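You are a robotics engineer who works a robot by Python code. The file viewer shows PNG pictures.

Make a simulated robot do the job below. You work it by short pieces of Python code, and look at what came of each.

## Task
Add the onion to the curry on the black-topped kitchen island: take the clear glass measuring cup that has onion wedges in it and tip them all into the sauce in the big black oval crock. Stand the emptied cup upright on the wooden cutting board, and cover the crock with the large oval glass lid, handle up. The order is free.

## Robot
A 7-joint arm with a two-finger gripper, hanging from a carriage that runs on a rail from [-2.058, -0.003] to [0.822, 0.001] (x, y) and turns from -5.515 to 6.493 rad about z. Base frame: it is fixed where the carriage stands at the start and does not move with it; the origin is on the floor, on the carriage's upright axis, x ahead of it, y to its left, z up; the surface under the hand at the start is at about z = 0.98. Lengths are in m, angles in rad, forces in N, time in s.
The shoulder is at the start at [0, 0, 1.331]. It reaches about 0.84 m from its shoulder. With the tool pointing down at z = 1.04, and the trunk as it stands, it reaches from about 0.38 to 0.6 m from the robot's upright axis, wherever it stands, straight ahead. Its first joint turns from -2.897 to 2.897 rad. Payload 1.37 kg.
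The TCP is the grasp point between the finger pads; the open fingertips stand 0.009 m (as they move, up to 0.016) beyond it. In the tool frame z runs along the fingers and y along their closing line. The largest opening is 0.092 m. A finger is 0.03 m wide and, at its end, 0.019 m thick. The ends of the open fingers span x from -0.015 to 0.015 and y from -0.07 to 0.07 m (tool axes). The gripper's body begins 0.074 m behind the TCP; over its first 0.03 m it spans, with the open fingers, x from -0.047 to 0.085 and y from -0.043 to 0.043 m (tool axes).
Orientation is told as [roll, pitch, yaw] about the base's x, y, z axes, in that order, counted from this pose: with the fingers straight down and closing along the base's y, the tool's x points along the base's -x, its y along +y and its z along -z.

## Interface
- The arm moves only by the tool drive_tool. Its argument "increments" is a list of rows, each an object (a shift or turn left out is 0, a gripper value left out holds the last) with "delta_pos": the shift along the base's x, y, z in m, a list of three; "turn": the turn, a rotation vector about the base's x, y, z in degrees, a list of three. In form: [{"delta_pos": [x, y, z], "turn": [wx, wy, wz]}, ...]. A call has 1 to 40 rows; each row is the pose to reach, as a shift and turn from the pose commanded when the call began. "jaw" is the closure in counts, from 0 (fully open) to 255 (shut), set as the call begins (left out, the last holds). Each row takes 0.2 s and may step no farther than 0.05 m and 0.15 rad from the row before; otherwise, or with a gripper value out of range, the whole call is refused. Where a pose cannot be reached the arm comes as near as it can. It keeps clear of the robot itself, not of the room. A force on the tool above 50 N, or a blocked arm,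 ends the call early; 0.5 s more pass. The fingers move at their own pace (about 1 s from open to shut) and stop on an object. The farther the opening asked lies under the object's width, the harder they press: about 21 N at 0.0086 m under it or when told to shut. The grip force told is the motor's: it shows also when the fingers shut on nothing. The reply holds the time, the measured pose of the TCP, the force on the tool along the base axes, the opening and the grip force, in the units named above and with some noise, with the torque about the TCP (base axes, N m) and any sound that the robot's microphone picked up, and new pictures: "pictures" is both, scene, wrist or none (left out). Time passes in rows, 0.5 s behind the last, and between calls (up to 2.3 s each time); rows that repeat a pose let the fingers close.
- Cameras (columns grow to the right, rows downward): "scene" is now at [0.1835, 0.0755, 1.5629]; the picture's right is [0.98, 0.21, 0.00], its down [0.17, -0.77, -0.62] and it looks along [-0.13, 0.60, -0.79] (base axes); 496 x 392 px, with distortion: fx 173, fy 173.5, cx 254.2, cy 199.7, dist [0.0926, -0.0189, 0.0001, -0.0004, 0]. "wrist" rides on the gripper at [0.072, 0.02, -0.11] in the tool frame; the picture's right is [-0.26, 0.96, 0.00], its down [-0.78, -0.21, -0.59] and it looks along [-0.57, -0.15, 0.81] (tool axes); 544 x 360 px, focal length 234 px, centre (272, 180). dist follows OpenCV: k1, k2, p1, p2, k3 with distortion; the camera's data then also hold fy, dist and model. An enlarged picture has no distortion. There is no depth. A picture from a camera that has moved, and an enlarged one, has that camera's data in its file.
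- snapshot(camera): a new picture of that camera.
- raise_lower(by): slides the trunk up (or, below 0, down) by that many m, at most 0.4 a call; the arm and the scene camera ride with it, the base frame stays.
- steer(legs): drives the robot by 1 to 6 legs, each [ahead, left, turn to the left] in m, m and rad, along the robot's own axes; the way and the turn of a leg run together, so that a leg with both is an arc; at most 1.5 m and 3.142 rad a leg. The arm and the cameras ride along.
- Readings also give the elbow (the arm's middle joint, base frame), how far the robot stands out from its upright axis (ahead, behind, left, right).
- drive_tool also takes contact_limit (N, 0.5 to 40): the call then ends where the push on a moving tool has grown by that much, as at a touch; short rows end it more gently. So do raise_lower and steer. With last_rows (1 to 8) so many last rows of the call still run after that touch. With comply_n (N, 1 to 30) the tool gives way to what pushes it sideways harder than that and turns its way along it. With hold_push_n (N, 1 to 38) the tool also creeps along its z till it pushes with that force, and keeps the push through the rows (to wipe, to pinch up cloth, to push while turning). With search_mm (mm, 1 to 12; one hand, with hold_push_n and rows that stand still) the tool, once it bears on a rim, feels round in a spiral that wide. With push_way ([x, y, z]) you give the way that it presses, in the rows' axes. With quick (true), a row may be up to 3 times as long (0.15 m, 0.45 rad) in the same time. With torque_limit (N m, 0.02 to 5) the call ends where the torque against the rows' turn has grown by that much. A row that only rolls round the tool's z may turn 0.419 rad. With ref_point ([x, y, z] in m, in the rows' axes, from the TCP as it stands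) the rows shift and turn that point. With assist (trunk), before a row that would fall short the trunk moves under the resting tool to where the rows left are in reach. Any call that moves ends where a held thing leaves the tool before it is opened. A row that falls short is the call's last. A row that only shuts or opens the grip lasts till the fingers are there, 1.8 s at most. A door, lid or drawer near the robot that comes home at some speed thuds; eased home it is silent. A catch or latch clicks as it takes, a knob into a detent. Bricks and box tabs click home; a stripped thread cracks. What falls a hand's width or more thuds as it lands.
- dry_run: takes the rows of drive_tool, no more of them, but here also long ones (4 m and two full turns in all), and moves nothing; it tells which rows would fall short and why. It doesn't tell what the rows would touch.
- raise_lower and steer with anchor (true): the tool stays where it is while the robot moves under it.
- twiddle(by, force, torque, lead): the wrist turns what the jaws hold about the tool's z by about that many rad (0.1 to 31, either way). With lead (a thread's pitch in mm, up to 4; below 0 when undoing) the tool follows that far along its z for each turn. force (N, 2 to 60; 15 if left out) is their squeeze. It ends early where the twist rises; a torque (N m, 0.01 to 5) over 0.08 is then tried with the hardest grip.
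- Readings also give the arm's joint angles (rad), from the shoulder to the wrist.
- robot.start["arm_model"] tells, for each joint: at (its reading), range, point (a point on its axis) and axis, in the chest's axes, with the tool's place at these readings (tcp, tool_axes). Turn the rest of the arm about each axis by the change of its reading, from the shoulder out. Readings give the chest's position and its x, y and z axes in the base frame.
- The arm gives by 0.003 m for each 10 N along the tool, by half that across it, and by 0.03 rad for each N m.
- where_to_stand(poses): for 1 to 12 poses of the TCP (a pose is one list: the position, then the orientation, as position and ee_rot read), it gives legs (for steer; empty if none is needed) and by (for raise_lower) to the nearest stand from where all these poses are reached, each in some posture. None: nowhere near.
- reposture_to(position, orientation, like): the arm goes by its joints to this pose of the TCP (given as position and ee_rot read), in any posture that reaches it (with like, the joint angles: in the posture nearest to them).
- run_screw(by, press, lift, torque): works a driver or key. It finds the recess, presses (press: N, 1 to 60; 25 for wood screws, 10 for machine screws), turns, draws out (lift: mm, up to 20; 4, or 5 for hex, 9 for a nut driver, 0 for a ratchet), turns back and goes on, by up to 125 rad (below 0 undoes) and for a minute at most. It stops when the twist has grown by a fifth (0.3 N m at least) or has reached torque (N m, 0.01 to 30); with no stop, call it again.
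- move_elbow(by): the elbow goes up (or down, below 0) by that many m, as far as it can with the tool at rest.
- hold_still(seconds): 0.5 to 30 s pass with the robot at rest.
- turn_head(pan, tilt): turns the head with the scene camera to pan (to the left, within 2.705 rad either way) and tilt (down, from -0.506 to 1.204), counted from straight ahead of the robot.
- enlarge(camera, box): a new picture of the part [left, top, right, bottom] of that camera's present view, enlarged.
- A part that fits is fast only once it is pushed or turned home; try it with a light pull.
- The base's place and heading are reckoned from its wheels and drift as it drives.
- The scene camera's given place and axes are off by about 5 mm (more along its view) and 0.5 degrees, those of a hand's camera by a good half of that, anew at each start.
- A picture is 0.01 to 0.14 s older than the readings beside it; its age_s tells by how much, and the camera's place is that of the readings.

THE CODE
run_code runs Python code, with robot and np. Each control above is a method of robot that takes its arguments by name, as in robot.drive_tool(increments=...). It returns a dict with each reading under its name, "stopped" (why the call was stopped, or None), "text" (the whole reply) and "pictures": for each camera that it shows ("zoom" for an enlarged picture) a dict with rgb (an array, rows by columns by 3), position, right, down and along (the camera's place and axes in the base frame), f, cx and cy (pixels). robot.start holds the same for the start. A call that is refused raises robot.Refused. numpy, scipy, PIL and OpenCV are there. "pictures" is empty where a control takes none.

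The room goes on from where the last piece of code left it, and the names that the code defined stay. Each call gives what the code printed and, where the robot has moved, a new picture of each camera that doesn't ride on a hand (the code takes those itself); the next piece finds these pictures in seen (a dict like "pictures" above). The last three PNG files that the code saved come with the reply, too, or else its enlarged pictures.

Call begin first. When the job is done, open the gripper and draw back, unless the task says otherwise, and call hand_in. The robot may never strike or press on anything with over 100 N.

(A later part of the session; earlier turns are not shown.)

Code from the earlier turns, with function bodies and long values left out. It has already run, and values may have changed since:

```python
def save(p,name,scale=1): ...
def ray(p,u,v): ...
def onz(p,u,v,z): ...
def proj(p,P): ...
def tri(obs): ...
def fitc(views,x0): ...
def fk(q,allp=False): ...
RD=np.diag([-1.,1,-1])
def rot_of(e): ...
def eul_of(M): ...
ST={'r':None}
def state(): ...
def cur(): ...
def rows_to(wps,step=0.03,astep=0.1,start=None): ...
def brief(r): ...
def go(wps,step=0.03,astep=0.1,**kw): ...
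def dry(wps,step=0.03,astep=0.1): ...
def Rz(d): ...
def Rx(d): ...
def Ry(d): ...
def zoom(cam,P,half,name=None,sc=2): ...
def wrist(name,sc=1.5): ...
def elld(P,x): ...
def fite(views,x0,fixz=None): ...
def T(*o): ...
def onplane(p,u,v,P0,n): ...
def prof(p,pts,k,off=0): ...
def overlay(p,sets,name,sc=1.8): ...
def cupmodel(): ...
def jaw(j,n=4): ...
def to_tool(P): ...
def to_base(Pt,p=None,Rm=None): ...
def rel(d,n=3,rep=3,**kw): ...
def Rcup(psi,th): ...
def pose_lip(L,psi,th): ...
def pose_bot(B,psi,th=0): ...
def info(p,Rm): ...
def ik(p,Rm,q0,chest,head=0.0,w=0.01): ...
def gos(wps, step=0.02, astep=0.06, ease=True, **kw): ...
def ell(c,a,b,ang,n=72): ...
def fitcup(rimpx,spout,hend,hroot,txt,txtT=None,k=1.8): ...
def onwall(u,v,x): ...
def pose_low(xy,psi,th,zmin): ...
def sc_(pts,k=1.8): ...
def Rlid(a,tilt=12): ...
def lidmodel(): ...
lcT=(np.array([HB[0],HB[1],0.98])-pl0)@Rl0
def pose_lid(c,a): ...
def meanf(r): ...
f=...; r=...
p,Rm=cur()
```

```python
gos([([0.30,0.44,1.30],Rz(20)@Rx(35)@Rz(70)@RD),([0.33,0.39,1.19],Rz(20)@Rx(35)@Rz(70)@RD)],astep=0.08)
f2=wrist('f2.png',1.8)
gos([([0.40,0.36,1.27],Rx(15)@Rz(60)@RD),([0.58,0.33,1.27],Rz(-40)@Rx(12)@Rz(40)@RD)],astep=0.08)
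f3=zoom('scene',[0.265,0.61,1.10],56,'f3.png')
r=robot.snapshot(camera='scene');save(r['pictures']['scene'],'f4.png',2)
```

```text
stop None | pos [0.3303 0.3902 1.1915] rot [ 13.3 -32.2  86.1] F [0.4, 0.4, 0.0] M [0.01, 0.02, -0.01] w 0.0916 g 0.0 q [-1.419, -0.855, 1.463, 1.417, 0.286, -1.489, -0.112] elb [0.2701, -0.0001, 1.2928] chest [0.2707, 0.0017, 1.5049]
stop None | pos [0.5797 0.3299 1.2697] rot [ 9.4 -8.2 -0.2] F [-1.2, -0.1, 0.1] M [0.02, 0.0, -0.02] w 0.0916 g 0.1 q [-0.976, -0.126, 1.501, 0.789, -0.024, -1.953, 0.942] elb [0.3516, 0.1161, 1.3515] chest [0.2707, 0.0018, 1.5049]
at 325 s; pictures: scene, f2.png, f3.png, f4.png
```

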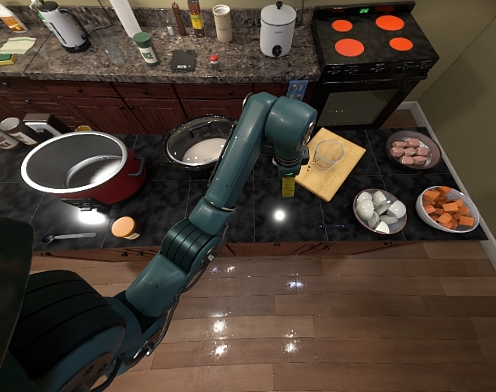

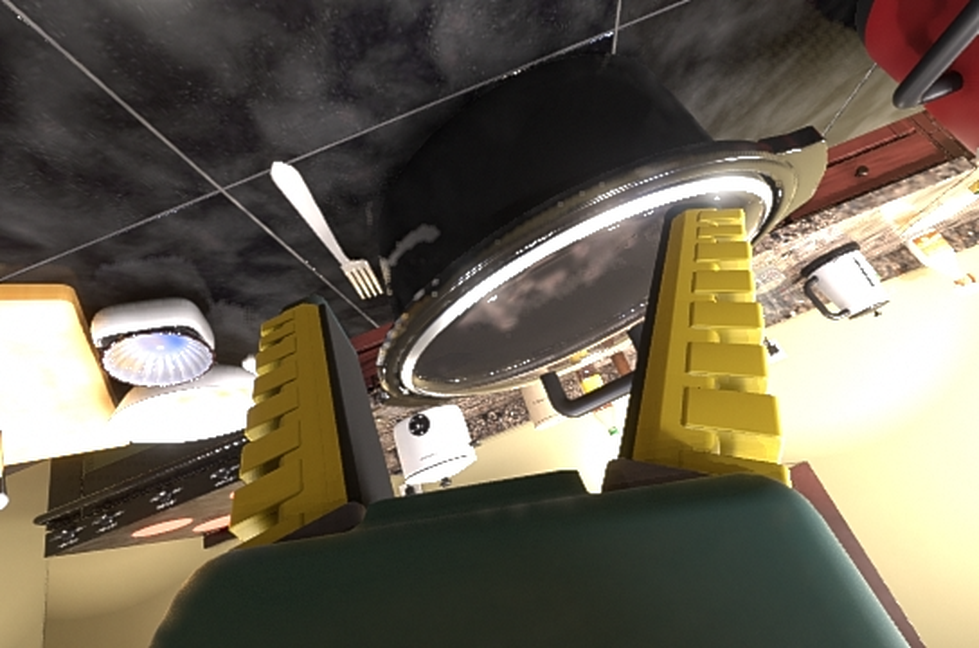

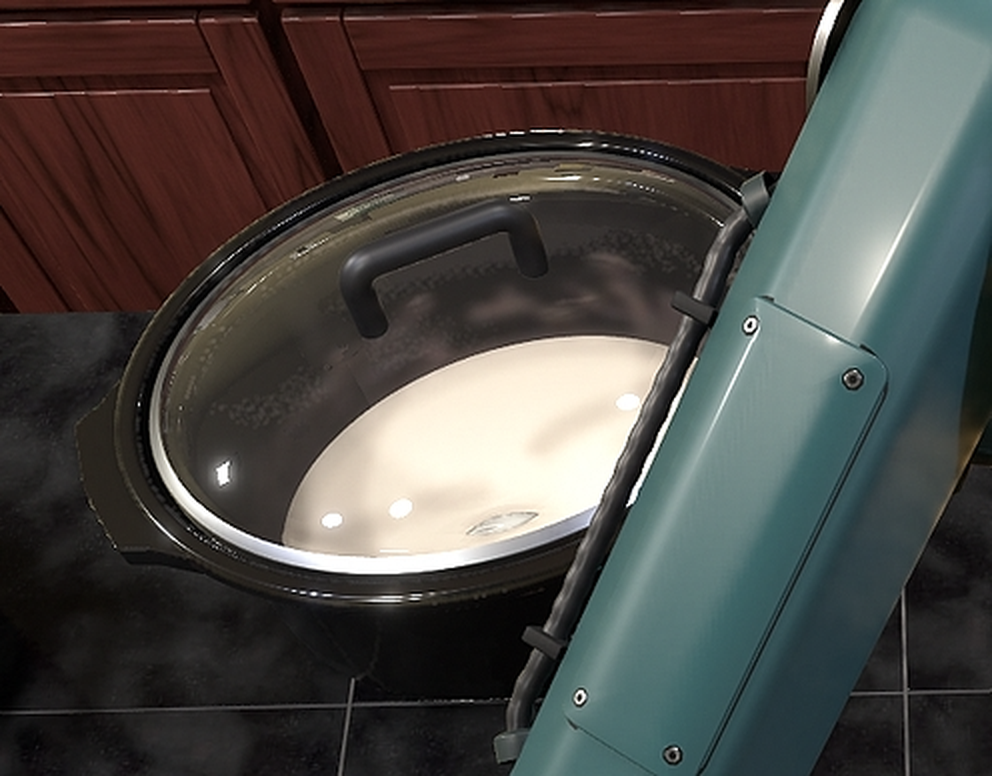

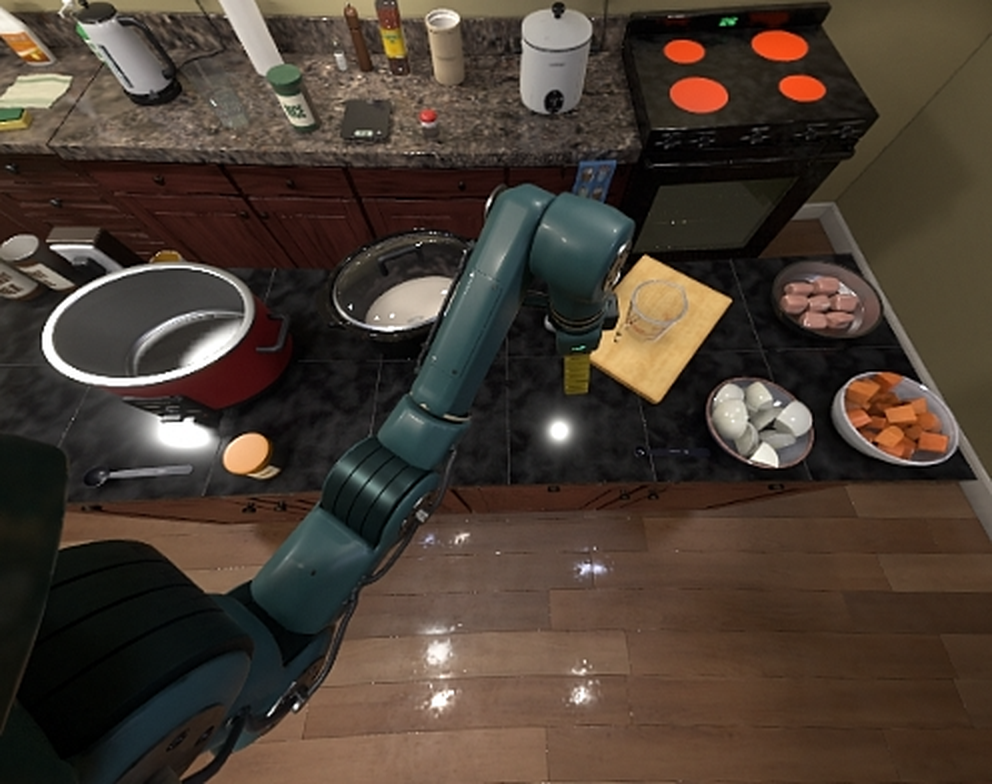

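Request:
hand_in()

```text
Handed in.
```

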